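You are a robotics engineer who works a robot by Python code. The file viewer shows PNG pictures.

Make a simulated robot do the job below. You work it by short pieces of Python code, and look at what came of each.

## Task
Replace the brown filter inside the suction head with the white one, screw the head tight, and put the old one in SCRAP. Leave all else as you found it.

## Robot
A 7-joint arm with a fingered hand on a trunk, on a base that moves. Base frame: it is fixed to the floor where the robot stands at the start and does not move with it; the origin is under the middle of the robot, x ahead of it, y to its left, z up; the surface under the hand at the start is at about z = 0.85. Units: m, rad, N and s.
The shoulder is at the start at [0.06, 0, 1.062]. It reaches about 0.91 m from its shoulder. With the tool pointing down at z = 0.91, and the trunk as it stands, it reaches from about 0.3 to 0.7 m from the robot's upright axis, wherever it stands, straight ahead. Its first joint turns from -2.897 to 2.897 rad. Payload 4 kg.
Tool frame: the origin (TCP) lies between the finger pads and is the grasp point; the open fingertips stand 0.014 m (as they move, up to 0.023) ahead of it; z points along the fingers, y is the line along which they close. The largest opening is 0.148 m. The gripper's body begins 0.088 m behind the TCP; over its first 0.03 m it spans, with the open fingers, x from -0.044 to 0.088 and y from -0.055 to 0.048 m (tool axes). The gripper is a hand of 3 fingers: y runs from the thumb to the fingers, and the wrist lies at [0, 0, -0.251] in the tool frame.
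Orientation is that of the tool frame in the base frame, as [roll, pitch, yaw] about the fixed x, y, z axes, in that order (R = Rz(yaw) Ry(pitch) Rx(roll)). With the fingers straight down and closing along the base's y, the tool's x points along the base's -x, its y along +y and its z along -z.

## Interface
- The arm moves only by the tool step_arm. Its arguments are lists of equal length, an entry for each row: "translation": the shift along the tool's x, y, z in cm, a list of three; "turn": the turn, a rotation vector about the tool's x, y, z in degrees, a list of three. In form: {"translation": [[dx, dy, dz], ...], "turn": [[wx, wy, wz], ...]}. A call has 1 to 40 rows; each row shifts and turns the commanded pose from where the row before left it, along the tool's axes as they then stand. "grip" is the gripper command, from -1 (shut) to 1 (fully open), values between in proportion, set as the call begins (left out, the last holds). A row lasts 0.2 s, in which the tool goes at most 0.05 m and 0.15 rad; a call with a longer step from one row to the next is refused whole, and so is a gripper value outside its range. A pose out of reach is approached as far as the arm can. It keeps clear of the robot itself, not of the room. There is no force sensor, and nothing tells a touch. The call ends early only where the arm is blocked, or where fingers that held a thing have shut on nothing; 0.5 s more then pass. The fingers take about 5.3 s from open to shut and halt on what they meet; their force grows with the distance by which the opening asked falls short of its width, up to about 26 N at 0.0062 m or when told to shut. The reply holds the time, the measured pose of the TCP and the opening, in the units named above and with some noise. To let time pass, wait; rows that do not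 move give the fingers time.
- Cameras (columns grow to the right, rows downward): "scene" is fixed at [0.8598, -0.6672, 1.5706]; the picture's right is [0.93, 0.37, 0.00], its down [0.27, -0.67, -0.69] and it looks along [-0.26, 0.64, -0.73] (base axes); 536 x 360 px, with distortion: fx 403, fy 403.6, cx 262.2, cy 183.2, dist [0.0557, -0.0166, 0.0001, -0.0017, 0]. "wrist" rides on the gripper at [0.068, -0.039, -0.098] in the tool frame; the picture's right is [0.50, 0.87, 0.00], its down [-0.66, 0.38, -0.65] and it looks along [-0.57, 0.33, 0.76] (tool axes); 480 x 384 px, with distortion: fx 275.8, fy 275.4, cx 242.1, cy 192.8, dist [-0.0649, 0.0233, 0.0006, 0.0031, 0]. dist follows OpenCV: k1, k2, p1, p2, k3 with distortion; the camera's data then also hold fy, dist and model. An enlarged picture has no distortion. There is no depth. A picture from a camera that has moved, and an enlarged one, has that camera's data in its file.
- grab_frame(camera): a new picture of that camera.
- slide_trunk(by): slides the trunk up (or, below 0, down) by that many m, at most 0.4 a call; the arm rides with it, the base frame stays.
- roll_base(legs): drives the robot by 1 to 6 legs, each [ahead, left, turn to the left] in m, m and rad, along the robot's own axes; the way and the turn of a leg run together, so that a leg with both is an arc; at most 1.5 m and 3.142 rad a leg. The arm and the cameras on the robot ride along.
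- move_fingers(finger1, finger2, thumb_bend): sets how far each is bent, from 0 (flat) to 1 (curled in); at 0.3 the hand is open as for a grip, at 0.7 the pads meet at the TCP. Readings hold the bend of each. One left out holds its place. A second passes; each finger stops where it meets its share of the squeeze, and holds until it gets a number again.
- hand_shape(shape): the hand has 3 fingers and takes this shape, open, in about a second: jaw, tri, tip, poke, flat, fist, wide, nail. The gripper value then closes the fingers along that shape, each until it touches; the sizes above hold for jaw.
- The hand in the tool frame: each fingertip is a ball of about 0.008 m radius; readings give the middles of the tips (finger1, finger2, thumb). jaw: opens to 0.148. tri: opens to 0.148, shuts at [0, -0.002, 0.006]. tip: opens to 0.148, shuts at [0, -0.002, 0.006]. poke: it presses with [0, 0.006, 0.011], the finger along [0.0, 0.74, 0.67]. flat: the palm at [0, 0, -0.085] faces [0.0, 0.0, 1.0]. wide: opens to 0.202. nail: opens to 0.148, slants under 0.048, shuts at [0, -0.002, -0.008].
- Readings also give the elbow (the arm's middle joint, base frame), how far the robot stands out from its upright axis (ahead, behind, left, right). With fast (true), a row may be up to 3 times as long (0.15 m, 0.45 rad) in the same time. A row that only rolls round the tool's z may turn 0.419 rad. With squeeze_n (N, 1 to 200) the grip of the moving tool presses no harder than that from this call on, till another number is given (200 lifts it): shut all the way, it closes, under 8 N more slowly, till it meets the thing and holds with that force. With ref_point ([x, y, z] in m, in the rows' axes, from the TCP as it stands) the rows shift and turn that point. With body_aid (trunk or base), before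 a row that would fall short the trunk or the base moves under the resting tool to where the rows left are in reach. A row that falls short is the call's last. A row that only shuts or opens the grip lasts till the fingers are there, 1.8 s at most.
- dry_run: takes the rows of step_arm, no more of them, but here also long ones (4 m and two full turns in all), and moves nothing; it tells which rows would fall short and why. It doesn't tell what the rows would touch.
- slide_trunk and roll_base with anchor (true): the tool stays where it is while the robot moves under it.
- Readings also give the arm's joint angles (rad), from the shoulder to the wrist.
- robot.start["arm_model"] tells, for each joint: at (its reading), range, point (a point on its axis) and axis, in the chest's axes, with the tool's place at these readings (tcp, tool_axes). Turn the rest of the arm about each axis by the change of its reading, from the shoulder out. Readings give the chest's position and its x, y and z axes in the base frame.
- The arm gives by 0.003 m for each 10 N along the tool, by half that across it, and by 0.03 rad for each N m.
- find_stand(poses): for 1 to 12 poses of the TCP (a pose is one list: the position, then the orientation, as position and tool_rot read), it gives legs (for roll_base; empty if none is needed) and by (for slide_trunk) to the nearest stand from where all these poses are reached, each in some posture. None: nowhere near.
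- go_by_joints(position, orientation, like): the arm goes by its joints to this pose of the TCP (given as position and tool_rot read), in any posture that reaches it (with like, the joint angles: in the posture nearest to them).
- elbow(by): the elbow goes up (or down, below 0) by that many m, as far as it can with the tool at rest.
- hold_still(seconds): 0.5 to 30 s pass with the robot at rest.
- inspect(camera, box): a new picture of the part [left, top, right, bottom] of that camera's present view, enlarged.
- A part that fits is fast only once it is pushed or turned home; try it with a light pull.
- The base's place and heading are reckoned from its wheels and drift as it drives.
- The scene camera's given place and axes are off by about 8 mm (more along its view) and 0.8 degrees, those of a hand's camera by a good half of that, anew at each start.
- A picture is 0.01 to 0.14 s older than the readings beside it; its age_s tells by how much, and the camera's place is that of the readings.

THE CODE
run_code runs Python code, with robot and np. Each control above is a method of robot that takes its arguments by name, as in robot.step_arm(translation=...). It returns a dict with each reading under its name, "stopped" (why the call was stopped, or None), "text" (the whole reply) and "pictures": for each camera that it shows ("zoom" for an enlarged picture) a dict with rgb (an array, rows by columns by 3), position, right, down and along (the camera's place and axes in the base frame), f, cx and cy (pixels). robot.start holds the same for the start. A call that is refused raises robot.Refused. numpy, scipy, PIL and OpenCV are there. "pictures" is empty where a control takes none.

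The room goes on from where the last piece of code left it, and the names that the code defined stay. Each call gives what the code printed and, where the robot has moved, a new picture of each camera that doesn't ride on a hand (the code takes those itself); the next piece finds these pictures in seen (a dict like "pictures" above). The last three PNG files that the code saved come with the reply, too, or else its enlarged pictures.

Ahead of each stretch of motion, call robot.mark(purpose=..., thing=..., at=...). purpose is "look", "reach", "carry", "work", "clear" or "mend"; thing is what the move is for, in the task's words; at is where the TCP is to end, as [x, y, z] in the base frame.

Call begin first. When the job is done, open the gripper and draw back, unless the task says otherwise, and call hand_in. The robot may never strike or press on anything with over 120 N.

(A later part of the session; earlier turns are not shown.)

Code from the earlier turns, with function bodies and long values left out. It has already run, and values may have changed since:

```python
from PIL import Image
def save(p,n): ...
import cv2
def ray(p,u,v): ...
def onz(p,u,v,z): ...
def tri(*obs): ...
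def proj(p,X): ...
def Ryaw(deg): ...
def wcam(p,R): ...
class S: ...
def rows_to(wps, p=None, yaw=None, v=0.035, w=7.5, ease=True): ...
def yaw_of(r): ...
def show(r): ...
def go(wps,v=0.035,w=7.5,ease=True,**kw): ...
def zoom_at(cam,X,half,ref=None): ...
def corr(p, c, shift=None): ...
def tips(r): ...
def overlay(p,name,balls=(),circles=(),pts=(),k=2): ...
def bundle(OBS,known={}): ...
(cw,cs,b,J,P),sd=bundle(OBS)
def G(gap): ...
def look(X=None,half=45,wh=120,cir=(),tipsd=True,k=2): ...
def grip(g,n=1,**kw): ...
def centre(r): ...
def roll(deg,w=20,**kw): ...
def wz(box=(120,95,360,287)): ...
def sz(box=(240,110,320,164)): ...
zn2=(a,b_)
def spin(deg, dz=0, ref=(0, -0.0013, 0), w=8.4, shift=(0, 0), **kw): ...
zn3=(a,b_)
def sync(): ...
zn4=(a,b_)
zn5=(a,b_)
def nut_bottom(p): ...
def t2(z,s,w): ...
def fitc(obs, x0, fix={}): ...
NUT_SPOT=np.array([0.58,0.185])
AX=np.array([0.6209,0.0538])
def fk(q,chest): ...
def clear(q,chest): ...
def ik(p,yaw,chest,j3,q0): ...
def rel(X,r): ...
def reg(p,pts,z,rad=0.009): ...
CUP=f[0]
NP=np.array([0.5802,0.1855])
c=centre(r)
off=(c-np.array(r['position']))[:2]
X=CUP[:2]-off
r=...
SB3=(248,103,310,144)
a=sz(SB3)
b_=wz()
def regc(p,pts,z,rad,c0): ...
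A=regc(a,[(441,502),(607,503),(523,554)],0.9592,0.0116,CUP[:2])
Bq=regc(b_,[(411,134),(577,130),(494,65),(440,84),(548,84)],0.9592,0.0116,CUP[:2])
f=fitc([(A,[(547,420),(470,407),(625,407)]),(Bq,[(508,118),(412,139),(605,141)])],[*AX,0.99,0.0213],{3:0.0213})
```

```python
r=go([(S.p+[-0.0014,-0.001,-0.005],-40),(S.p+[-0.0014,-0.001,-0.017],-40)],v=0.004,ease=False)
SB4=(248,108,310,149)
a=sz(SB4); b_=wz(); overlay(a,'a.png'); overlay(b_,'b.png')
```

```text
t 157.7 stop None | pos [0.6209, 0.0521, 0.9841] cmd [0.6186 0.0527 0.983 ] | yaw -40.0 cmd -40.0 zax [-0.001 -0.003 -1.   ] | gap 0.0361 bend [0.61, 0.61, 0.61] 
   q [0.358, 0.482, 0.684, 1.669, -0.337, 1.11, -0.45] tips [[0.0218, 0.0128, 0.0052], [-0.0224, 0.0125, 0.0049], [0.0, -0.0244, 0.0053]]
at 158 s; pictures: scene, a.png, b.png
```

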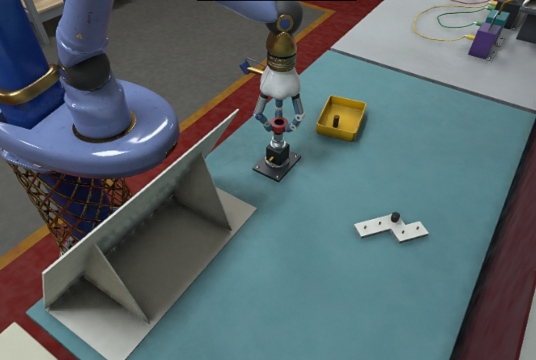

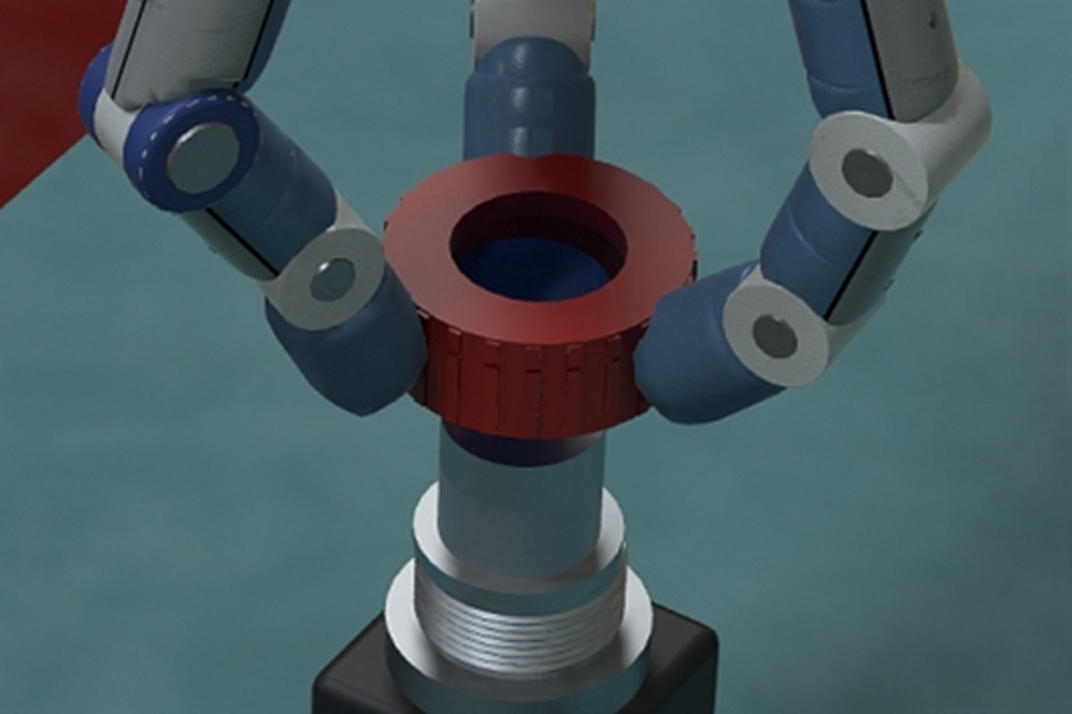

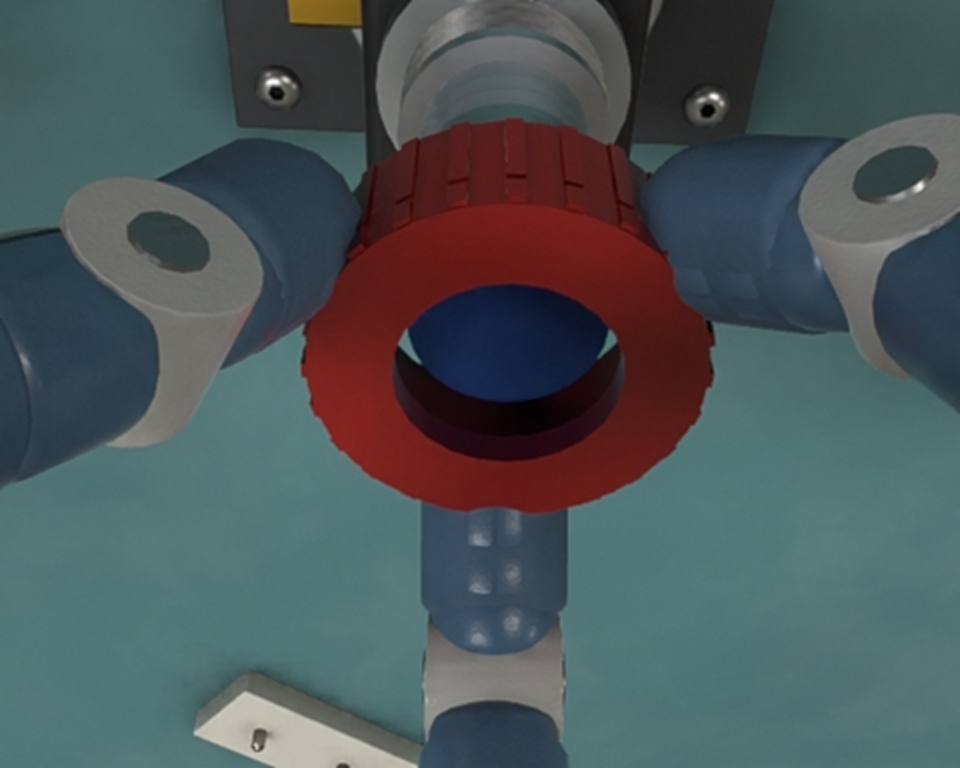

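```python
A=regc(a,[(413,522),(625,526),(519,595),(445,574),(592,577)],0.9395,0.015,CUP[:2]); Bq=regc(b_,[(408,330),(609,329),(508,402),(435,378),(582,377)],0.9813,0.0111,CUP[:2])
A['position']=a['position']+[0.0004,-0.0001,0]
f=fitc([(A,[(450,245),(628,248),(539,192),(539,301)]),(Bq,[(393,372),(625,371),(509,284),(509,461)])],[*AX,0.99,0.012]); print('hole',f,f[0][:2]-CUP[:2])
```

```text
reg (array([0.6204, 0.0536, 0.9395, 0.015 ]), 6e-05)
  reg (array([0.6206, 0.0537, 0.9813, 0.0111]), 6e-05)
hole (array([0.6217, 0.0539, 0.9889, 0.0121]), 0.00017) [ 0.0011 -0.0001]
at 158 s; pictures: none, as the robot has not moved
```

```python
r=go([(S.p+[-0.0009,0.0001,-0.002],-40),(S.p+[-0.0009,0.0001,-0.021],-40)],v=0.003,ease=False)
SB5=(248,111,310,152)
a=sz(SB5); b_=wz(); overlay(a,'a.png'); overlay(b_,'b.png')
```

```text
t 159.8 stop None | pos [0.6185, 0.0526, 0.964] cmd [0.6177 0.0528 0.962 ] | yaw -40.0 cmd -40.0 zax [-0.001 -0.003 -1.   ] | gap 0.0361 bend [0.61, 0.61, 0.61] 
   q [0.351, 0.501, 0.67, 1.707, -0.353, 1.058, -0.436] tips [[0.0218, 0.0128, 0.0052], [-0.0224, 0.0125, 0.0049], [0.0, -0.0244, 0.0053]]
at 160 s; pictures: scene, a.png, b.png
```

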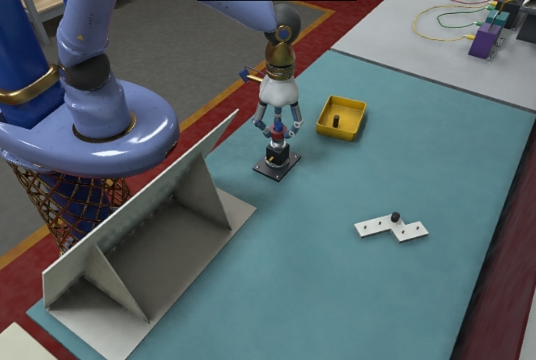

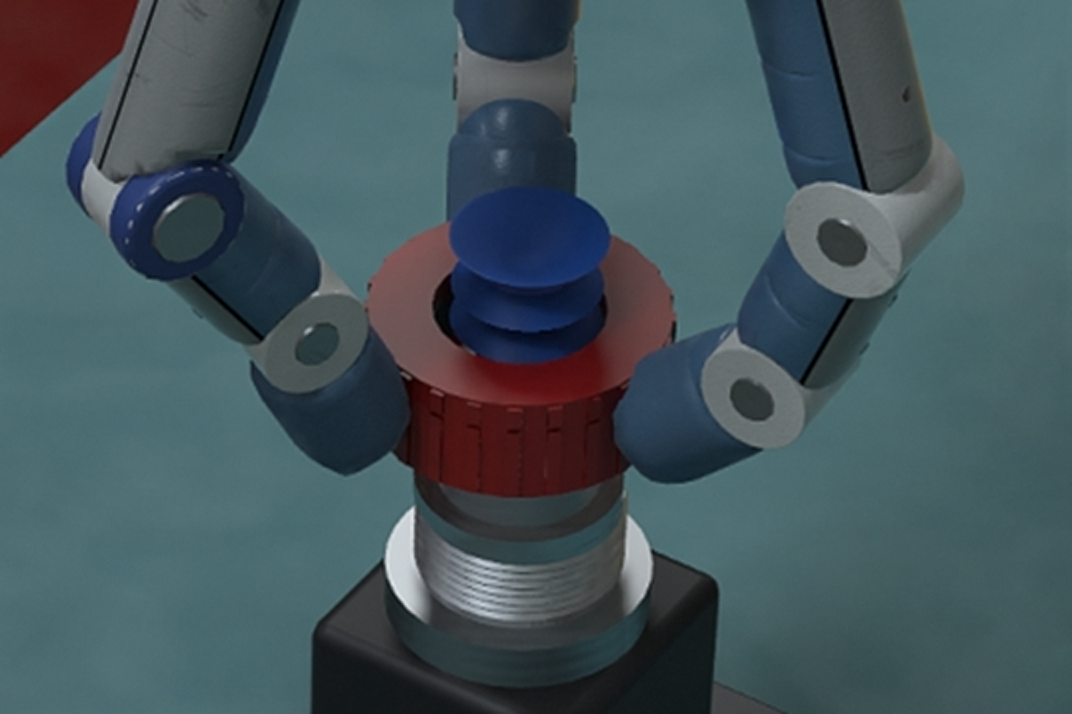

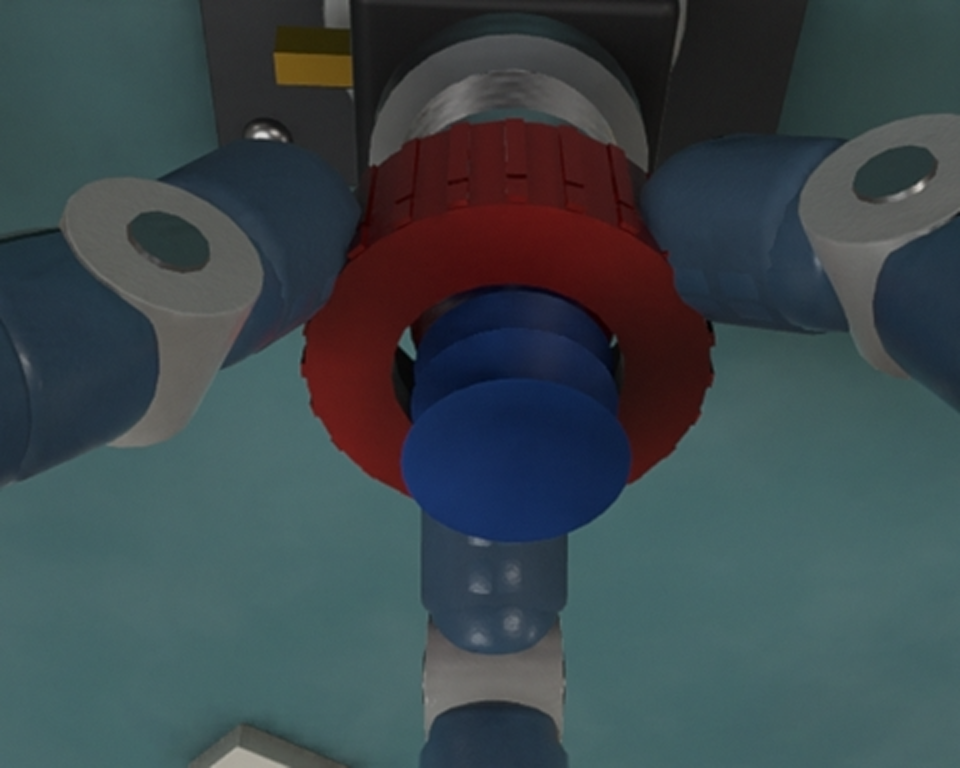

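```python
A=regc(a,[(384,566),(653,569),(518,656),(422,629),(615,631)],0.9233,0.0192,AX); Bq=regc(b_,[(370,160),(650,163),(512,33),(410,75),(612,76)],0.9233,0.0192,AX)
f=fitc([(A,[(432,305),(607,309),(520,363)]),(Bq,[(393,372),(625,371),(509,284)])],[*AX,0.97,0.012]); print('hole',f,f[0][:2]-AX)
f=fitc([(A,[(450,236),(611,238),(530,186),(530,287)]),(Bq,[(401,462),(631,459),(516,379),(516,542)])],[*AX,0.98,0.011]); print('cup',f,f[0][:2]-AX)
f=fitc([(A,[(516,497),(440,484),(594,484)]),(Bq,[(509,120),(413,141),(606,143)])],[*AX,0.95,0.0213],{3:0.0213}); print('bottom',f,f[0][:2]-AX)
```

```text
reg (array([0.6212, 0.0525, 0.9233, 0.0192]), 0.00016)
  reg (array([0.6211, 0.0538, 0.9233, 0.0192]), 0.00025)
hole (array([0.6193, 0.0536, 0.97  , 0.0121]), 0.00027) [-0.0016 -0.0002]
cup (array([0.6201, 0.0542, 0.9821, 0.0111]), 0.00041) [-0.0008  0.0004]
bottom (array([0.619 , 0.0535, 0.954 , 0.0213]), 9e-05) [-0.0019 -0.0003]
at 160 s; pictures: none, as the robot has not moved
```

```python
A['position']=a['position']+[0.0002,-0.0003,0]
f=fitc([(A,[(432,305),(607,309),(520,363)]),(Bq,[(393,372),(625,371),(509,284)])],[*AX,0.97,0.012]); print('hole',f,f[0][:2]-AX)
r=go([(S.p+[0.0009,0.0004,-0.002],-40),(S.p+[0.001,0.0004,-0.014],-40)],v=0.0025,ease=False)
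a=sz(); b_=wz(); overlay(a,'a.png'); overlay(b_,'b.png'); print(nut_bottom(a))
```

```text
hole (array([0.6197, 0.0534, 0.9691, 0.0121]), 8e-05) [-0.0012 -0.0004]
t 161.3 stop None | pos [0.6193, 0.0522, 0.9506] cmd [0.6187 0.0532 0.948 ] | yaw -40.0 cmd -40.0 zax [-0.001 -0.003 -1.   ] | gap 0.0361 bend [0.61, 0.61, 0.61] 
   q [0.34, 0.522, 0.658, 1.723, -0.368, 1.023, -0.424] tips [[0.0218, 0.0128, 0.0052], [-0.0224, 0.0125, 0.0049], [0.0, -0.0244, 0.0053]]
0.9384
at 161 s; pictures: scene, a.png, b.png
```

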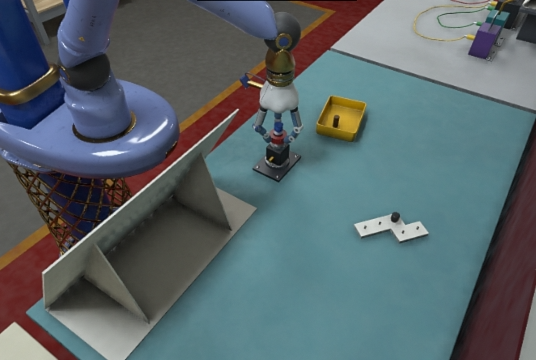

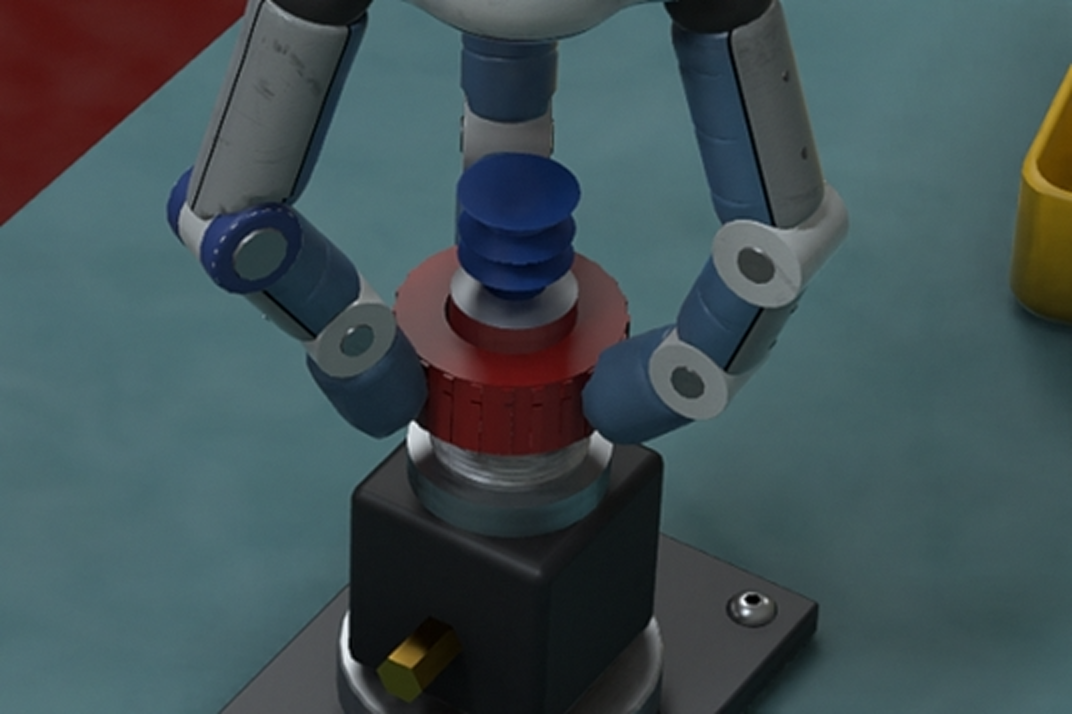

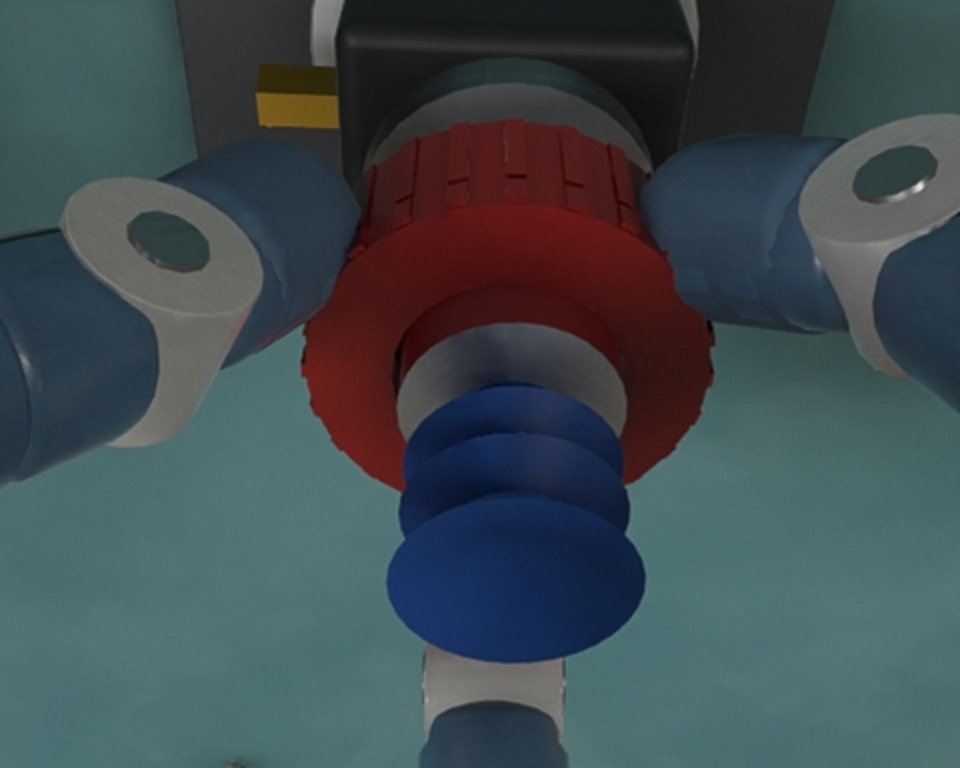

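```python
r=go([(S.p+[0.0005,0.0004,-0.0015],-40),(S.p+[0.0006,0.0005,-0.0065],-40)],v=0.002,ease=False); centre(r)
a=sz(); b_=wz(); overlay(a,'a.png'); overlay(b_,'b.png'); print(nut_bottom(a))
```

```text
t 162.3 stop None | pos [0.6189, 0.0522, 0.9434] cmd [0.6193 0.0537 0.9415] | yaw -40.0 cmd -40.0 zax [-0.001 -0.003 -1.   ] | gap 0.0363 bend [0.61, 0.61, 0.6] 
   q [0.333, 0.534, 0.651, 1.724, -0.375, 1.011, -0.419] tips [[0.0218, 0.0128, 0.0052], [-0.0224, 0.0125, 0.0049], [0.0, -0.0244, 0.0053]]
   grip centre tool [-0.0002  0.0007] base [0.6195 0.0526 0.9383] dia 0.0342
0.9337
at 162 s; pictures: scene, a.png, b.png
```

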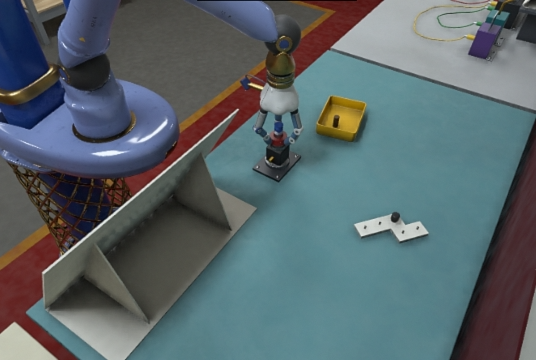

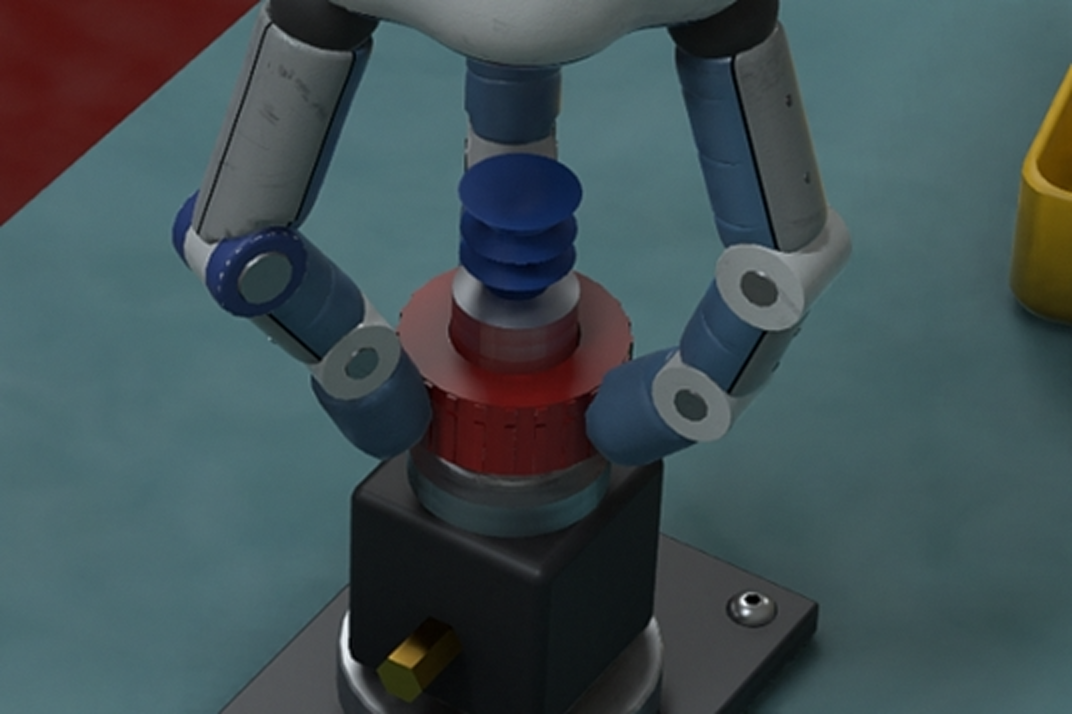

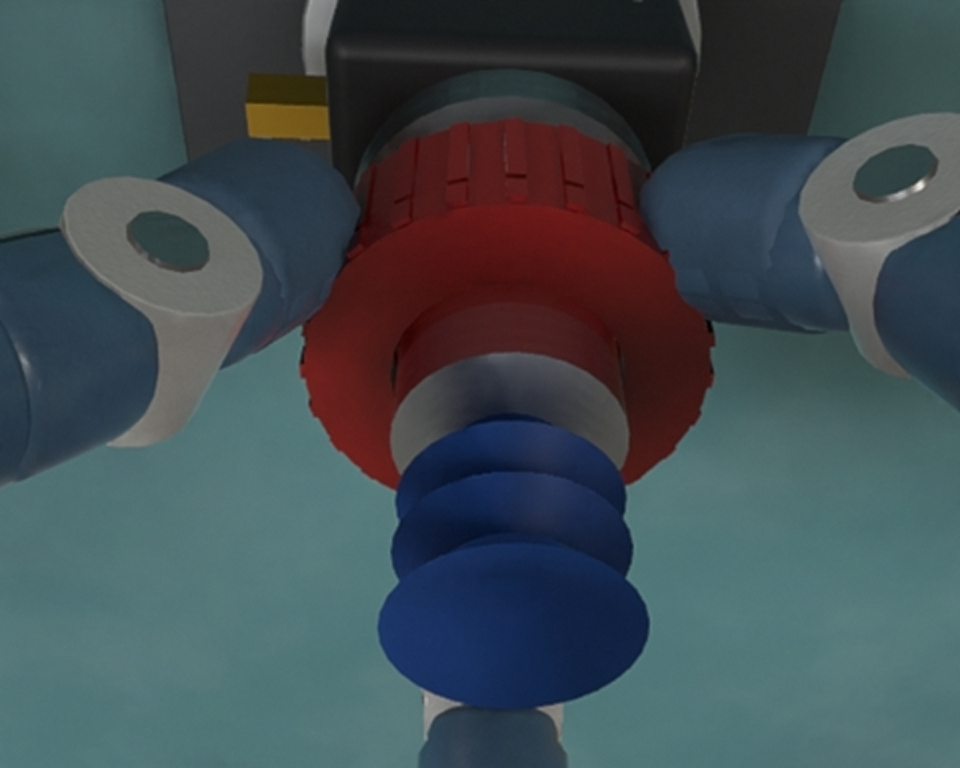

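```python
robot.mark(purpose='work',thing='red nut of the suction head (screw tight)',at=[*AX,0.938])
r=spin(-205,dz=-0.0018,ref=(0.0002,0.0012,0),shift=(0.0002,-0.0003))
a=sz(); b_=wz(); overlay(a,'a.png'); overlay(b_,'b.png'); print(nut_bottom(a))
```

```text
t 167.9 stop None | pos [0.6212, 0.0549, 0.9429] cmd [0.6211 0.0551 0.9397] | yaw -244.9 cmd -245.0 zax [ 0.002 -0.003 -1.   ] | gap 0.0372 bend [0.61, 0.61, 0.6] 
   q [-0.248, 0.463, -0.113, 1.716, 0.059, 0.967, 2.813] tips [[0.0218, 0.0128, 0.0052], [-0.0224, 0.0125, 0.0049], [0.0, -0.0244, 0.0053]]
   grip centre tool [-0.0002  0.0007] base [0.6205 0.0548 0.9378] dia 0.0342
0.9465
at 168 s; pictures: scene, a.png, b.png
```

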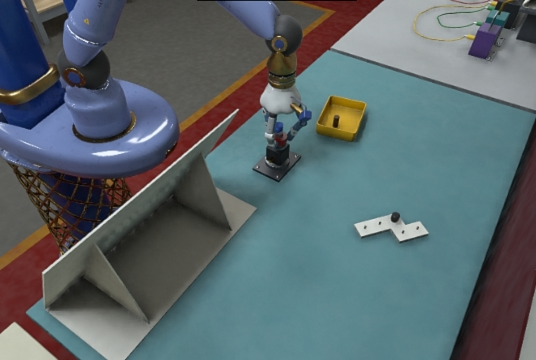

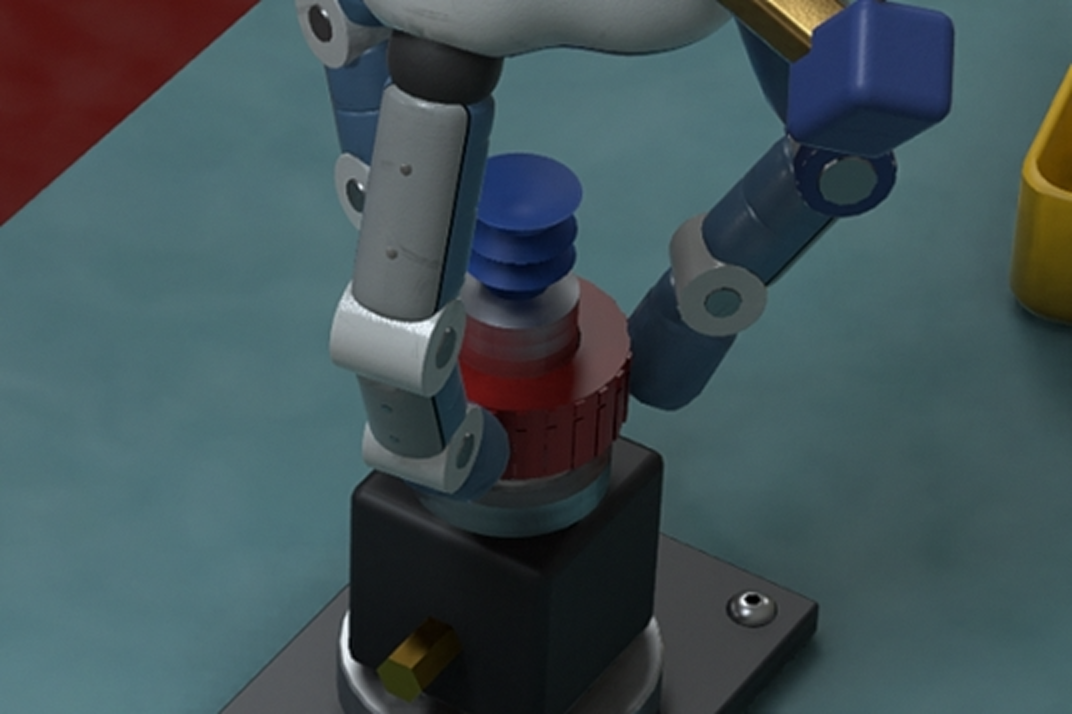

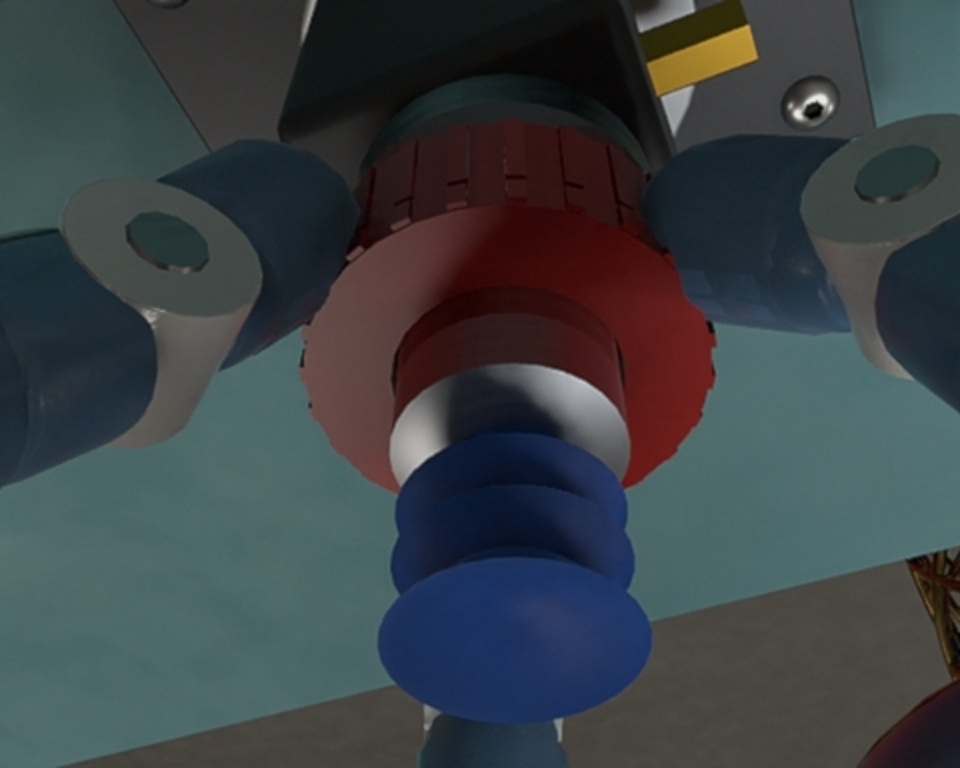

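```python
def nut_bottom2(p):
    im=np.asarray(p['rgb']).astype(float); col=im[:,262:274].mean(1); s=col[:,0]-1.3*col[:,1]
    v=np.where(s[:275]>12)[0].max(); hi=s[v-5:v-2].mean(); lo=s[v+3:v+6].mean(); m=(hi+lo)/2
    k=v-4+np.where(s[v-4:v+5]>m)[0].max(); vv=k+(s[k]-m)/(s[k]-s[k+1])
    o,d=ray(p,267.5,vv); f=o[:2]-AX; A=d[:2]@d[:2]; B=2*f@d[:2]; C=f@f-0.0212**2; t=(-B-np.sqrt(B*B-4*A*C))/2/A; return round(float((o+t*d)[2]),5)
print([nut_bottom2(z[0]) for z in (zn2,zn3,zn4,zn5)],'now',nut_bottom2(a))
def regrip(ztcp,to=80,**kw):
    r=grip(G(0.054)); r=roll(to-S.yaw,w=23)
    err=np.r_[0.6206,0.0543,ztcp]-np.array(r['position']); sync()
    if np.abs(err).max()>0.001: r=go([(S.p+err*0.8,S.yaw)],ease=False,grip=G(0.05))
    r=grip(-1,**kw); c=centre(r); sync()
    ref=Ryaw(S.yaw).T@(c-np.array(r['position'])); ref[2]=0; return ref*0.7
ref=regrip(0.9425)
print('before',nut_bottom2(sz()))
r=spin(-325,dz=-0.0016,ref=ref)
a=sz(); b_=wz(); overlay(a,'a.png'); overlay(b_,'b.png'); print(nut_bottom2(a))
```

```text
[0.92724, 0.92852, 0.93, 0.93002] now 0.93237
t 169.2 stop None | pos [0.6208, 0.0554, 0.9402] cmd [0.6211 0.0551 0.9397] | yaw -244.9 cmd -245.0 zax [ 0.    -0.004 -1.   ] | gap 0.0536 bend [0.55, 0.56, 0.55] 
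   q [-0.25, 0.464, -0.113, 1.721, 0.059, 0.96, 2.815] tips [[0.0295, 0.0176, 0.0056], [-0.0303, 0.0176, 0.0053], [0.0003, -0.0361, 0.0067]]
t 173.0 stop None | pos [0.6214, 0.0548, 0.9386] cmd [0.6211 0.0551 0.9397] | yaw 80.0 cmd 80.0 zax [ 0.001 -0.004 -1.   ] | gap 0.0544 bend [0.55, 0.55, 0.55] 
   q [0.613, 0.766, 1.133, 1.717, -0.754, 1.164, -2.231] tips [[0.0295, 0.0176, 0.0056], [-0.0301, 0.0176, 0.0065], [0.0003, -0.0361, 0.0067]]
t 173.7 stop None | pos [0.6217, 0.055, 0.9433] cmd [0.6208 0.0544 0.9417] | yaw 80.0 cmd 80.0 zax [-0.001 -0.004 -1.   ] | gap 0.0474 bend [0.58, 0.58, 0.57] 
   q [0.616, 0.759, 1.136, 1.717, -0.749, 1.169, -2.234] tips [[0.0257, 0.0155, 0.0052], [-0.027, 0.0157, 0.0061], [0.0001, -0.0307, 0.0057]]
t 175.0 stop None | pos [0.6216, 0.0543, 0.9427] cmd [0.6208 0.0544 0.9417] | yaw 80.0 cmd 80.0 zax [-0.001 -0.004 -1.   ] | gap 0.0353 bend [0.61, 0.61, 0.61] 
   q [0.616, 0.761, 1.136, 1.719, -0.749, 1.168, -2.232] tips [[0.0223, 0.0127, 0.0052], [-0.0218, 0.0124, 0.0065], [-0.0006, -0.0239, 0.0047]]
   grip centre tool [0.0003 0.001 ] base [0.6206 0.0541 0.9372] dia 0.0338
before 0.93236
t 183.5 stop None | pos [0.6218, 0.0561, 0.9413] cmd [0.6214 0.0547 0.9411] | yaw -245.0 cmd -245.0 zax [-0.004  0.    -1.   ] | gap 0.0346 bend [0.6, 0.61, 0.61] 
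   q [-0.232, 0.461, -0.094, 1.717, 0.052, 0.969, 2.824] tips [[0.0228, 0.0131, 0.0058], [-0.0205, 0.0136, 0.006], [-0.0006, -0.0239, 0.0047]]
   grip centre tool [0.001 0.001] base [0.6213 0.0548 0.9358] dia 0.0339
0.93103
at 183 s; pictures: scene, a.png, b.png
```

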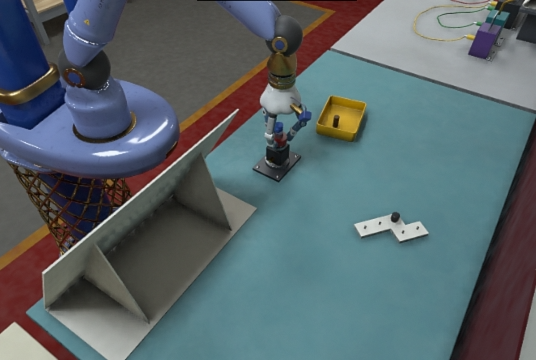

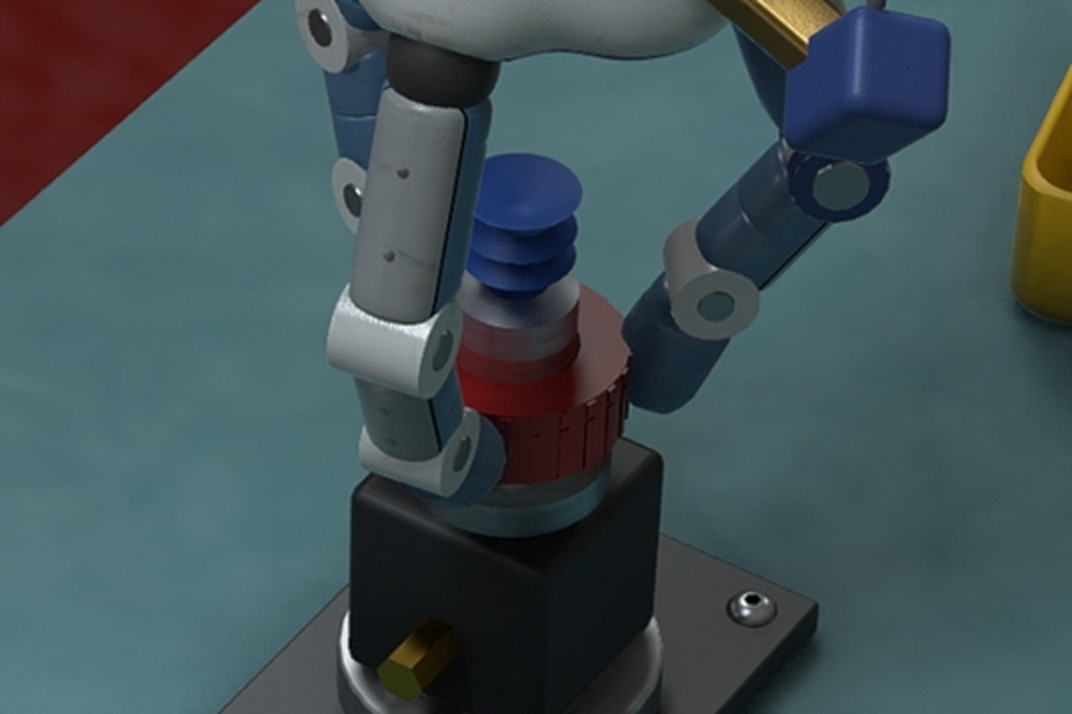

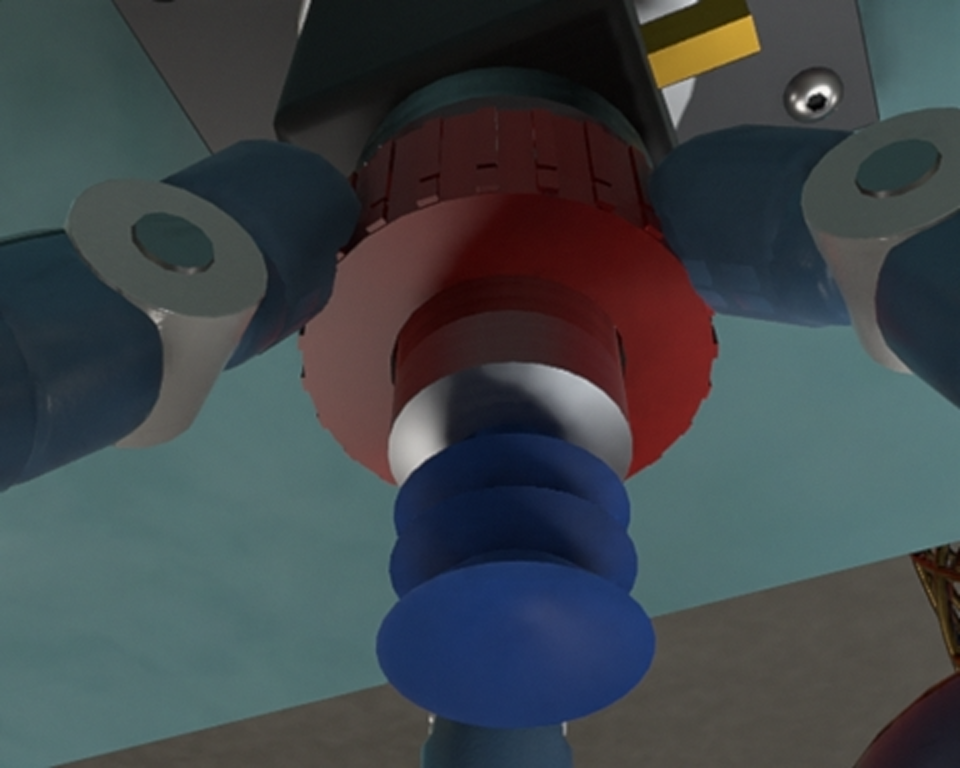

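```python
for zt in (0.9408,0.9395):
    ref=regrip(zt)
    h0=nut_bottom2(sz())
    r=spin(-325,dz=-0.0015,ref=ref)
    a=sz(); h1=nut_bottom2(a); print('nut',h0,h1)
    if r['stopped'] or h0-h1<0.001: break
b_=wz(); overlay(a,'a.png'); overlay(b_,'b.png')
```

```text
t 184.7 stop None | pos [0.6217, 0.0551, 0.9437] cmd [0.6214 0.0547 0.9411] | yaw -244.9 cmd -245.0 zax [-0.004  0.    -1.   ] | gap 0.0529 bend [0.56, 0.55, 0.56] 
   q [-0.23, 0.459, -0.094, 1.712, 0.051, 0.976, 2.822] tips [[0.03, 0.0162, 0.0062], [-0.0304, 0.0187, 0.0056], [-0.0003, -0.035, 0.0064]]
t 188.5 stop None | pos [0.6208, 0.0549, 0.9428] cmd [0.6214 0.0547 0.9411] | yaw 80.2 cmd 80.0 zax [ 0.003 -0.003 -1.   ] | gap 0.053 bend [0.56, 0.55, 0.56] 
   q [0.62, 0.756, 1.14, 1.723, -0.75, 1.164, -2.234] tips [[0.0301, 0.0187, 0.0063], [-0.0304, 0.0187, 0.0056], [-0.0003, -0.035, 0.0064]]
t 189.1 stop None | pos [0.6218, 0.0539, 0.9421] cmd [0.6206 0.0544 0.9412] | yaw 80.0 cmd 80.0 zax [ 0.004 -0.004 -1.   ] | gap 0.0492 bend [0.58, 0.58, 0.57] 
   q [0.621, 0.757, 1.136, 1.723, -0.75, 1.161, -2.232] tips [[0.0264, 0.0153, 0.0052], [-0.0257, 0.0145, 0.0049], [-0.0002, -0.0306, 0.0055]]
t 190.6 stop None | pos [0.6221, 0.0542, 0.9409] cmd [0.6206 0.0544 0.9412] | yaw 79.9 cmd 80.0 zax [ 0.004 -0.004 -1.   ] | gap 0.0369 bend [0.6, 0.6, 0.61] 
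   q [0.62, 0.759, 1.136, 1.724, -0.75, 1.161, -2.232] tips [[0.0218, 0.0133, 0.0059], [-0.023, 0.0125, 0.0052], [0.0002, -0.0242, 0.0046]]
   grip centre tool [-0.0004  0.0011] base [0.6211 0.0548 0.9357] dia 0.0346
t 199.5 stop None | pos [0.6197, 0.0548, 0.9412] cmd [0.6222 0.0547 0.9394] | yaw -244.5 cmd -245.0 zax [-0.001  0.003 -1.   ] | gap 0.0356 bend [0.61, 0.6, 0.61] 
   q [-0.234, 0.463, -0.101, 1.723, 0.058, 0.962, 2.806] tips [[0.0218, 0.0133, 0.0059], [-0.0224, 0.0133, 0.0061], [0.0002, -0.0242, 0.0046]]
   grip centre tool [-0.0003  0.0011] base [0.6186 0.0546 0.9357] dia 0.0345
nut 0.93093 0.92977
t 201.3 stop None | pos [0.6206, 0.0557, 0.9417] cmd [0.6222 0.0547 0.9394] | yaw -244.6 cmd -245.0 zax [ 0.     0.001 -1.   ] | gap 0.0538 bend [0.55, 0.55, 0.55] 
   q [-0.236, 0.463, -0.101, 1.719, 0.058, 0.963, 2.808] tips [[0.0299, 0.0167, 0.0067], [-0.0294, 0.0172, 0.0066], [-0.0008, -0.0353, 0.0061]]
t 204.9 stop None | pos [0.6205, 0.0535, 0.9419] cmd [0.6222 0.0547 0.9394] | yaw 80.6 cmd 80.0 zax [-0.001 -0.003 -1.   ] | gap 0.0538 bend [0.55, 0.55, 0.55] 
   q [0.62, 0.759, 1.136, 1.721, -0.749, 1.166, -2.241] tips [[0.0299, 0.0167, 0.0067], [-0.0294, 0.0172, 0.0066], [-0.0008, -0.0353, 0.0061]]
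t 205.6 stop None | pos [0.621, 0.0558, 0.9402] cmd [0.6206 0.0541 0.94  ] | yaw 80.5 cmd 80.0 zax [-0.001 -0.003 -1.   ] | gap 0.0502 bend [0.58, 0.58, 0.56] 
   q [0.614, 0.761, 1.133, 1.723, -0.75, 1.161, -2.238] tips [[0.0271, 0.0157, 0.005], [-0.0273, 0.0144, 0.0054], [-0.0003, -0.0319, 0.0054]]
t 207.0 stop None | pos [0.6213, 0.0556, 0.9398] cmd [0.6206 0.0541 0.94  ] | yaw 80.4 cmd 80.0 zax [-0.001 -0.002 -1.   ] | gap 0.034 bend [0.6, 0.61, 0.61] 
   q [0.614, 0.761, 1.133, 1.723, -0.75, 1.161, -2.236] tips [[0.0229, 0.0134, 0.0057], [-0.0214, 0.0115, 0.0057], [-0.0002, -0.0249, 0.0055]]
   grip centre tool [0.0013 0.0003] base [0.6208 0.0544 0.9342] dia 0.0345
t 215.5 stop None | pos [0.6192, 0.0563, 0.9382] cmd [0.6207 0.0557 0.9383] | yaw -244.3 cmd -245.0 zax [-0.001  0.001 -1.   ] | gap 0.034 bend [0.6, 0.62, 0.61] 
   q [-0.237, 0.464, -0.101, 1.728, 0.056, 0.955, 2.808] tips [[0.0231, 0.0125, 0.0064], [-0.0214, 0.0115, 0.0057], [-0.0002, -0.0249, 0.0055]]
   grip centre tool [0.0011 0.0002] base [0.6195 0.0552 0.9323] dia 0.0343
nut 0.92974 0.92834
at 215 s; pictures: scene, a.png, b.png
```

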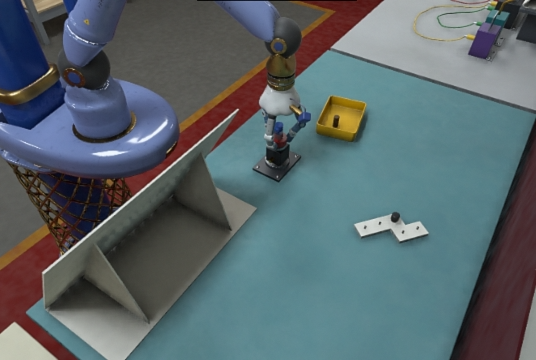

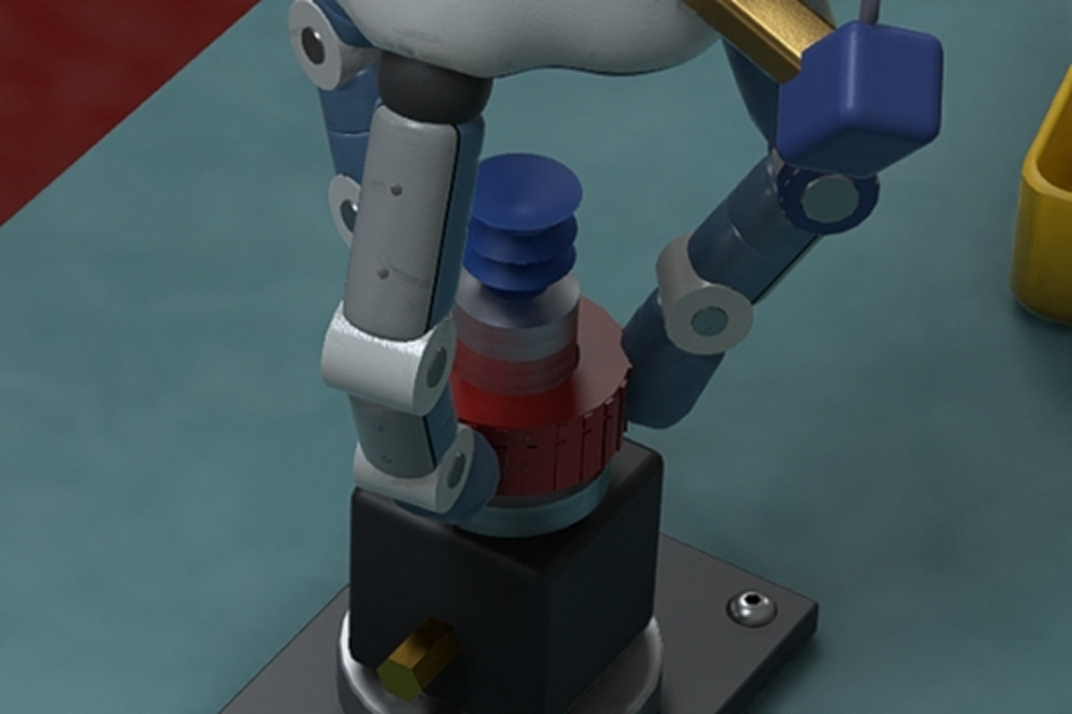

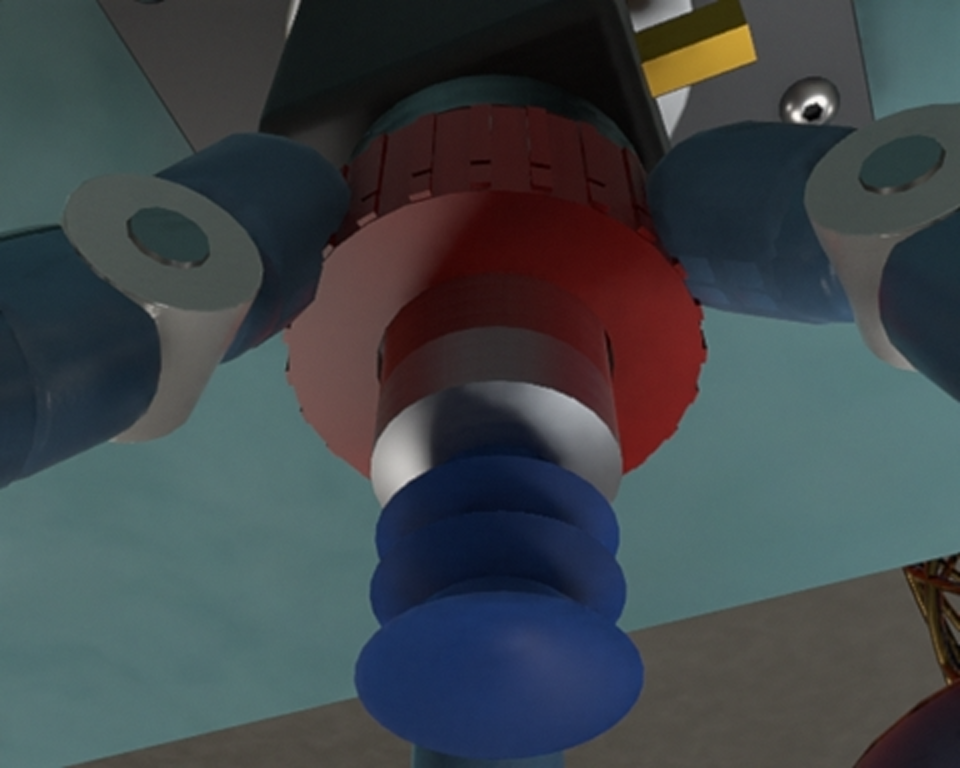

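```python
ref=regrip(0.9385,squeeze_n=200)
KB=(195,110,295,190)
k0=wz(KB); h0=nut_bottom2(sz())
r=spin(-240,dz=-0.001,ref=ref)
a=sz(); print('nut',h0,nut_bottom2(a)); k1=wz(KB)
def strip(ks,name): Image.fromarray(cv2.resize(np.clip(np.concatenate([np.asarray(k['rgb'])[20:220] for k in ks],0)*1.8,0,255).astype(np.uint8),None,fx=1.5,fy=1.5)).save(name)
overlay(a,'a.png'); strip([k0,k1],'b.png')
```

```text
t 216.8 stop None | pos [0.6201, 0.053, 0.9382] cmd [0.6207 0.0557 0.9383] | yaw -244.3 cmd -245.0 zax [-0.    -0.001 -1.   ] | gap 0.0512 bend [0.55, 0.55, 0.56] 
   q [-0.237, 0.464, -0.103, 1.726, 0.054, 0.956, 2.808] tips [[0.0304, 0.0176, 0.0065], [-0.0297, 0.0166, 0.0058], [-0.0004, -0.035, 0.0061]]
t 220.4 stop None | pos [0.6204, 0.055, 0.9401] cmd [0.6207 0.0557 0.9383] | yaw 80.7 cmd 80.0 zax [ 0.005 -0.002 -1.   ] | gap 0.0511 bend [0.55, 0.55, 0.56] 
   q [0.616, 0.759, 1.134, 1.728, -0.754, 1.157, -2.236] tips [[0.0304, 0.0176, 0.0065], [-0.0314, 0.0172, 0.0056], [-0.0004, -0.035, 0.0061]]
t 221.1 stop None | pos [0.6203, 0.055, 0.9384] cmd [0.6206 0.0544 0.9388] | yaw 80.4 cmd 80.0 zax [ 0.005 -0.003 -1.   ] | gap 0.0482 bend [0.56, 0.56, 0.57] 
   q [0.618, 0.757, 1.133, 1.73, -0.754, 1.154, -2.232] tips [[0.028, 0.0172, 0.0054], [-0.0281, 0.0159, 0.0061], [0.0, -0.0329, 0.0059]]
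t 222.6 stop None | pos [0.6201, 0.0539, 0.9382] cmd [0.6206 0.0544 0.9388] | yaw 80.2 cmd 80.0 zax [ 0.004 -0.002 -1.   ] | gap 0.0338 bend [0.61, 0.61, 0.61] 
   q [0.616, 0.759, 1.131, 1.73, -0.754, 1.152, -2.231] tips [[0.0227, 0.0129, 0.0063], [-0.0208, 0.0125, 0.0062], [0.0, -0.0236, 0.0058]]
   grip centre tool [0.0011 0.0011] base [0.6189 0.053  0.9321] dia 0.0333
t 229.0 stop None | pos [0.6201, 0.0545, 0.9378] cmd [0.6183 0.0537 0.9372] | yaw -159.5 cmd -160.0 zax [ 0.003  0.    -1.   ] | gap 0.0338 bend [0.61, 0.61, 0.61] 
   q [-0.012, 0.466, 0.19, 1.737, -0.106, 0.944, 1.459] tips [[0.0227, 0.0129, 0.0063], [-0.0206, 0.0132, 0.0046], [0.0, -0.0236, 0.0058]]
   grip centre tool [0.001  0.0011] base [0.6214 0.0538 0.9322] dia 0.0335
nut 0.9283 0.92695
at 229 s; pictures: scene, a.png, b.png
```

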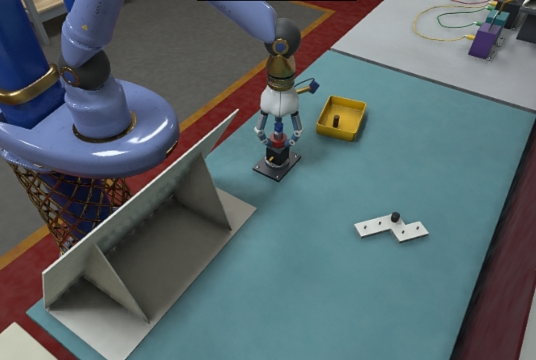

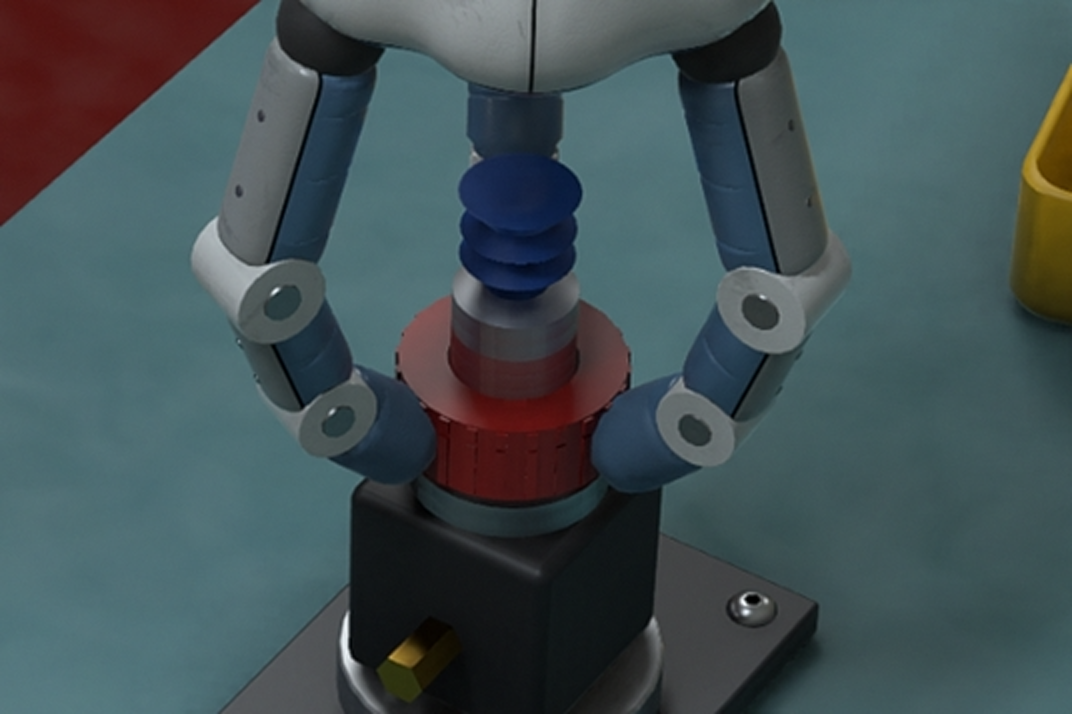

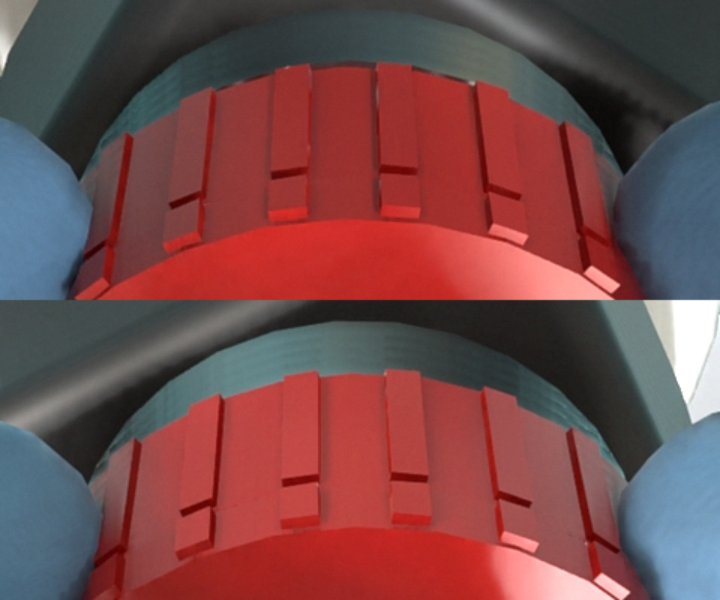

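```python
SK=(264,132,292,151)
def sk(): return robot.inspect(camera='scene',box=list(SK))['pictures']['zoom']
s1=sk()
r=spin(-37,dz=-0.0002,ref=ref,w=6)
k2=wz(KB); s2=sk(); a=sz(); print(nut_bottom2(a))
strip([k1,k2],'b.png'); Image.fromarray(np.clip(np.concatenate([np.asarray(k['rgb']) for k in (s1,s2)],0)*1.8,0,255).astype(np.uint8)).save('a.png')
```

```text
t 231.1 stop None | pos [0.6193, 0.0549, 0.936] cmd [0.6188 0.0542 0.937 ] | yaw -196.6 cmd -197.0 zax [ 0.     0.001 -1.   ] | gap 0.0336 bend [0.61, 0.61, 0.61] 
   q [-0.096, 0.464, 0.079, 1.73, -0.04, 0.948, 2.053] tips [[0.0221, 0.0142, 0.0057], [-0.0213, 0.0115, 0.0053], [0.0, -0.0236, 0.0058]]
   grip centre tool [0.0011 0.0011] base [0.6201 0.0535 0.9304] dia 0.0335
0.94243
at 231 s; pictures: scene, b.png, a.png
```

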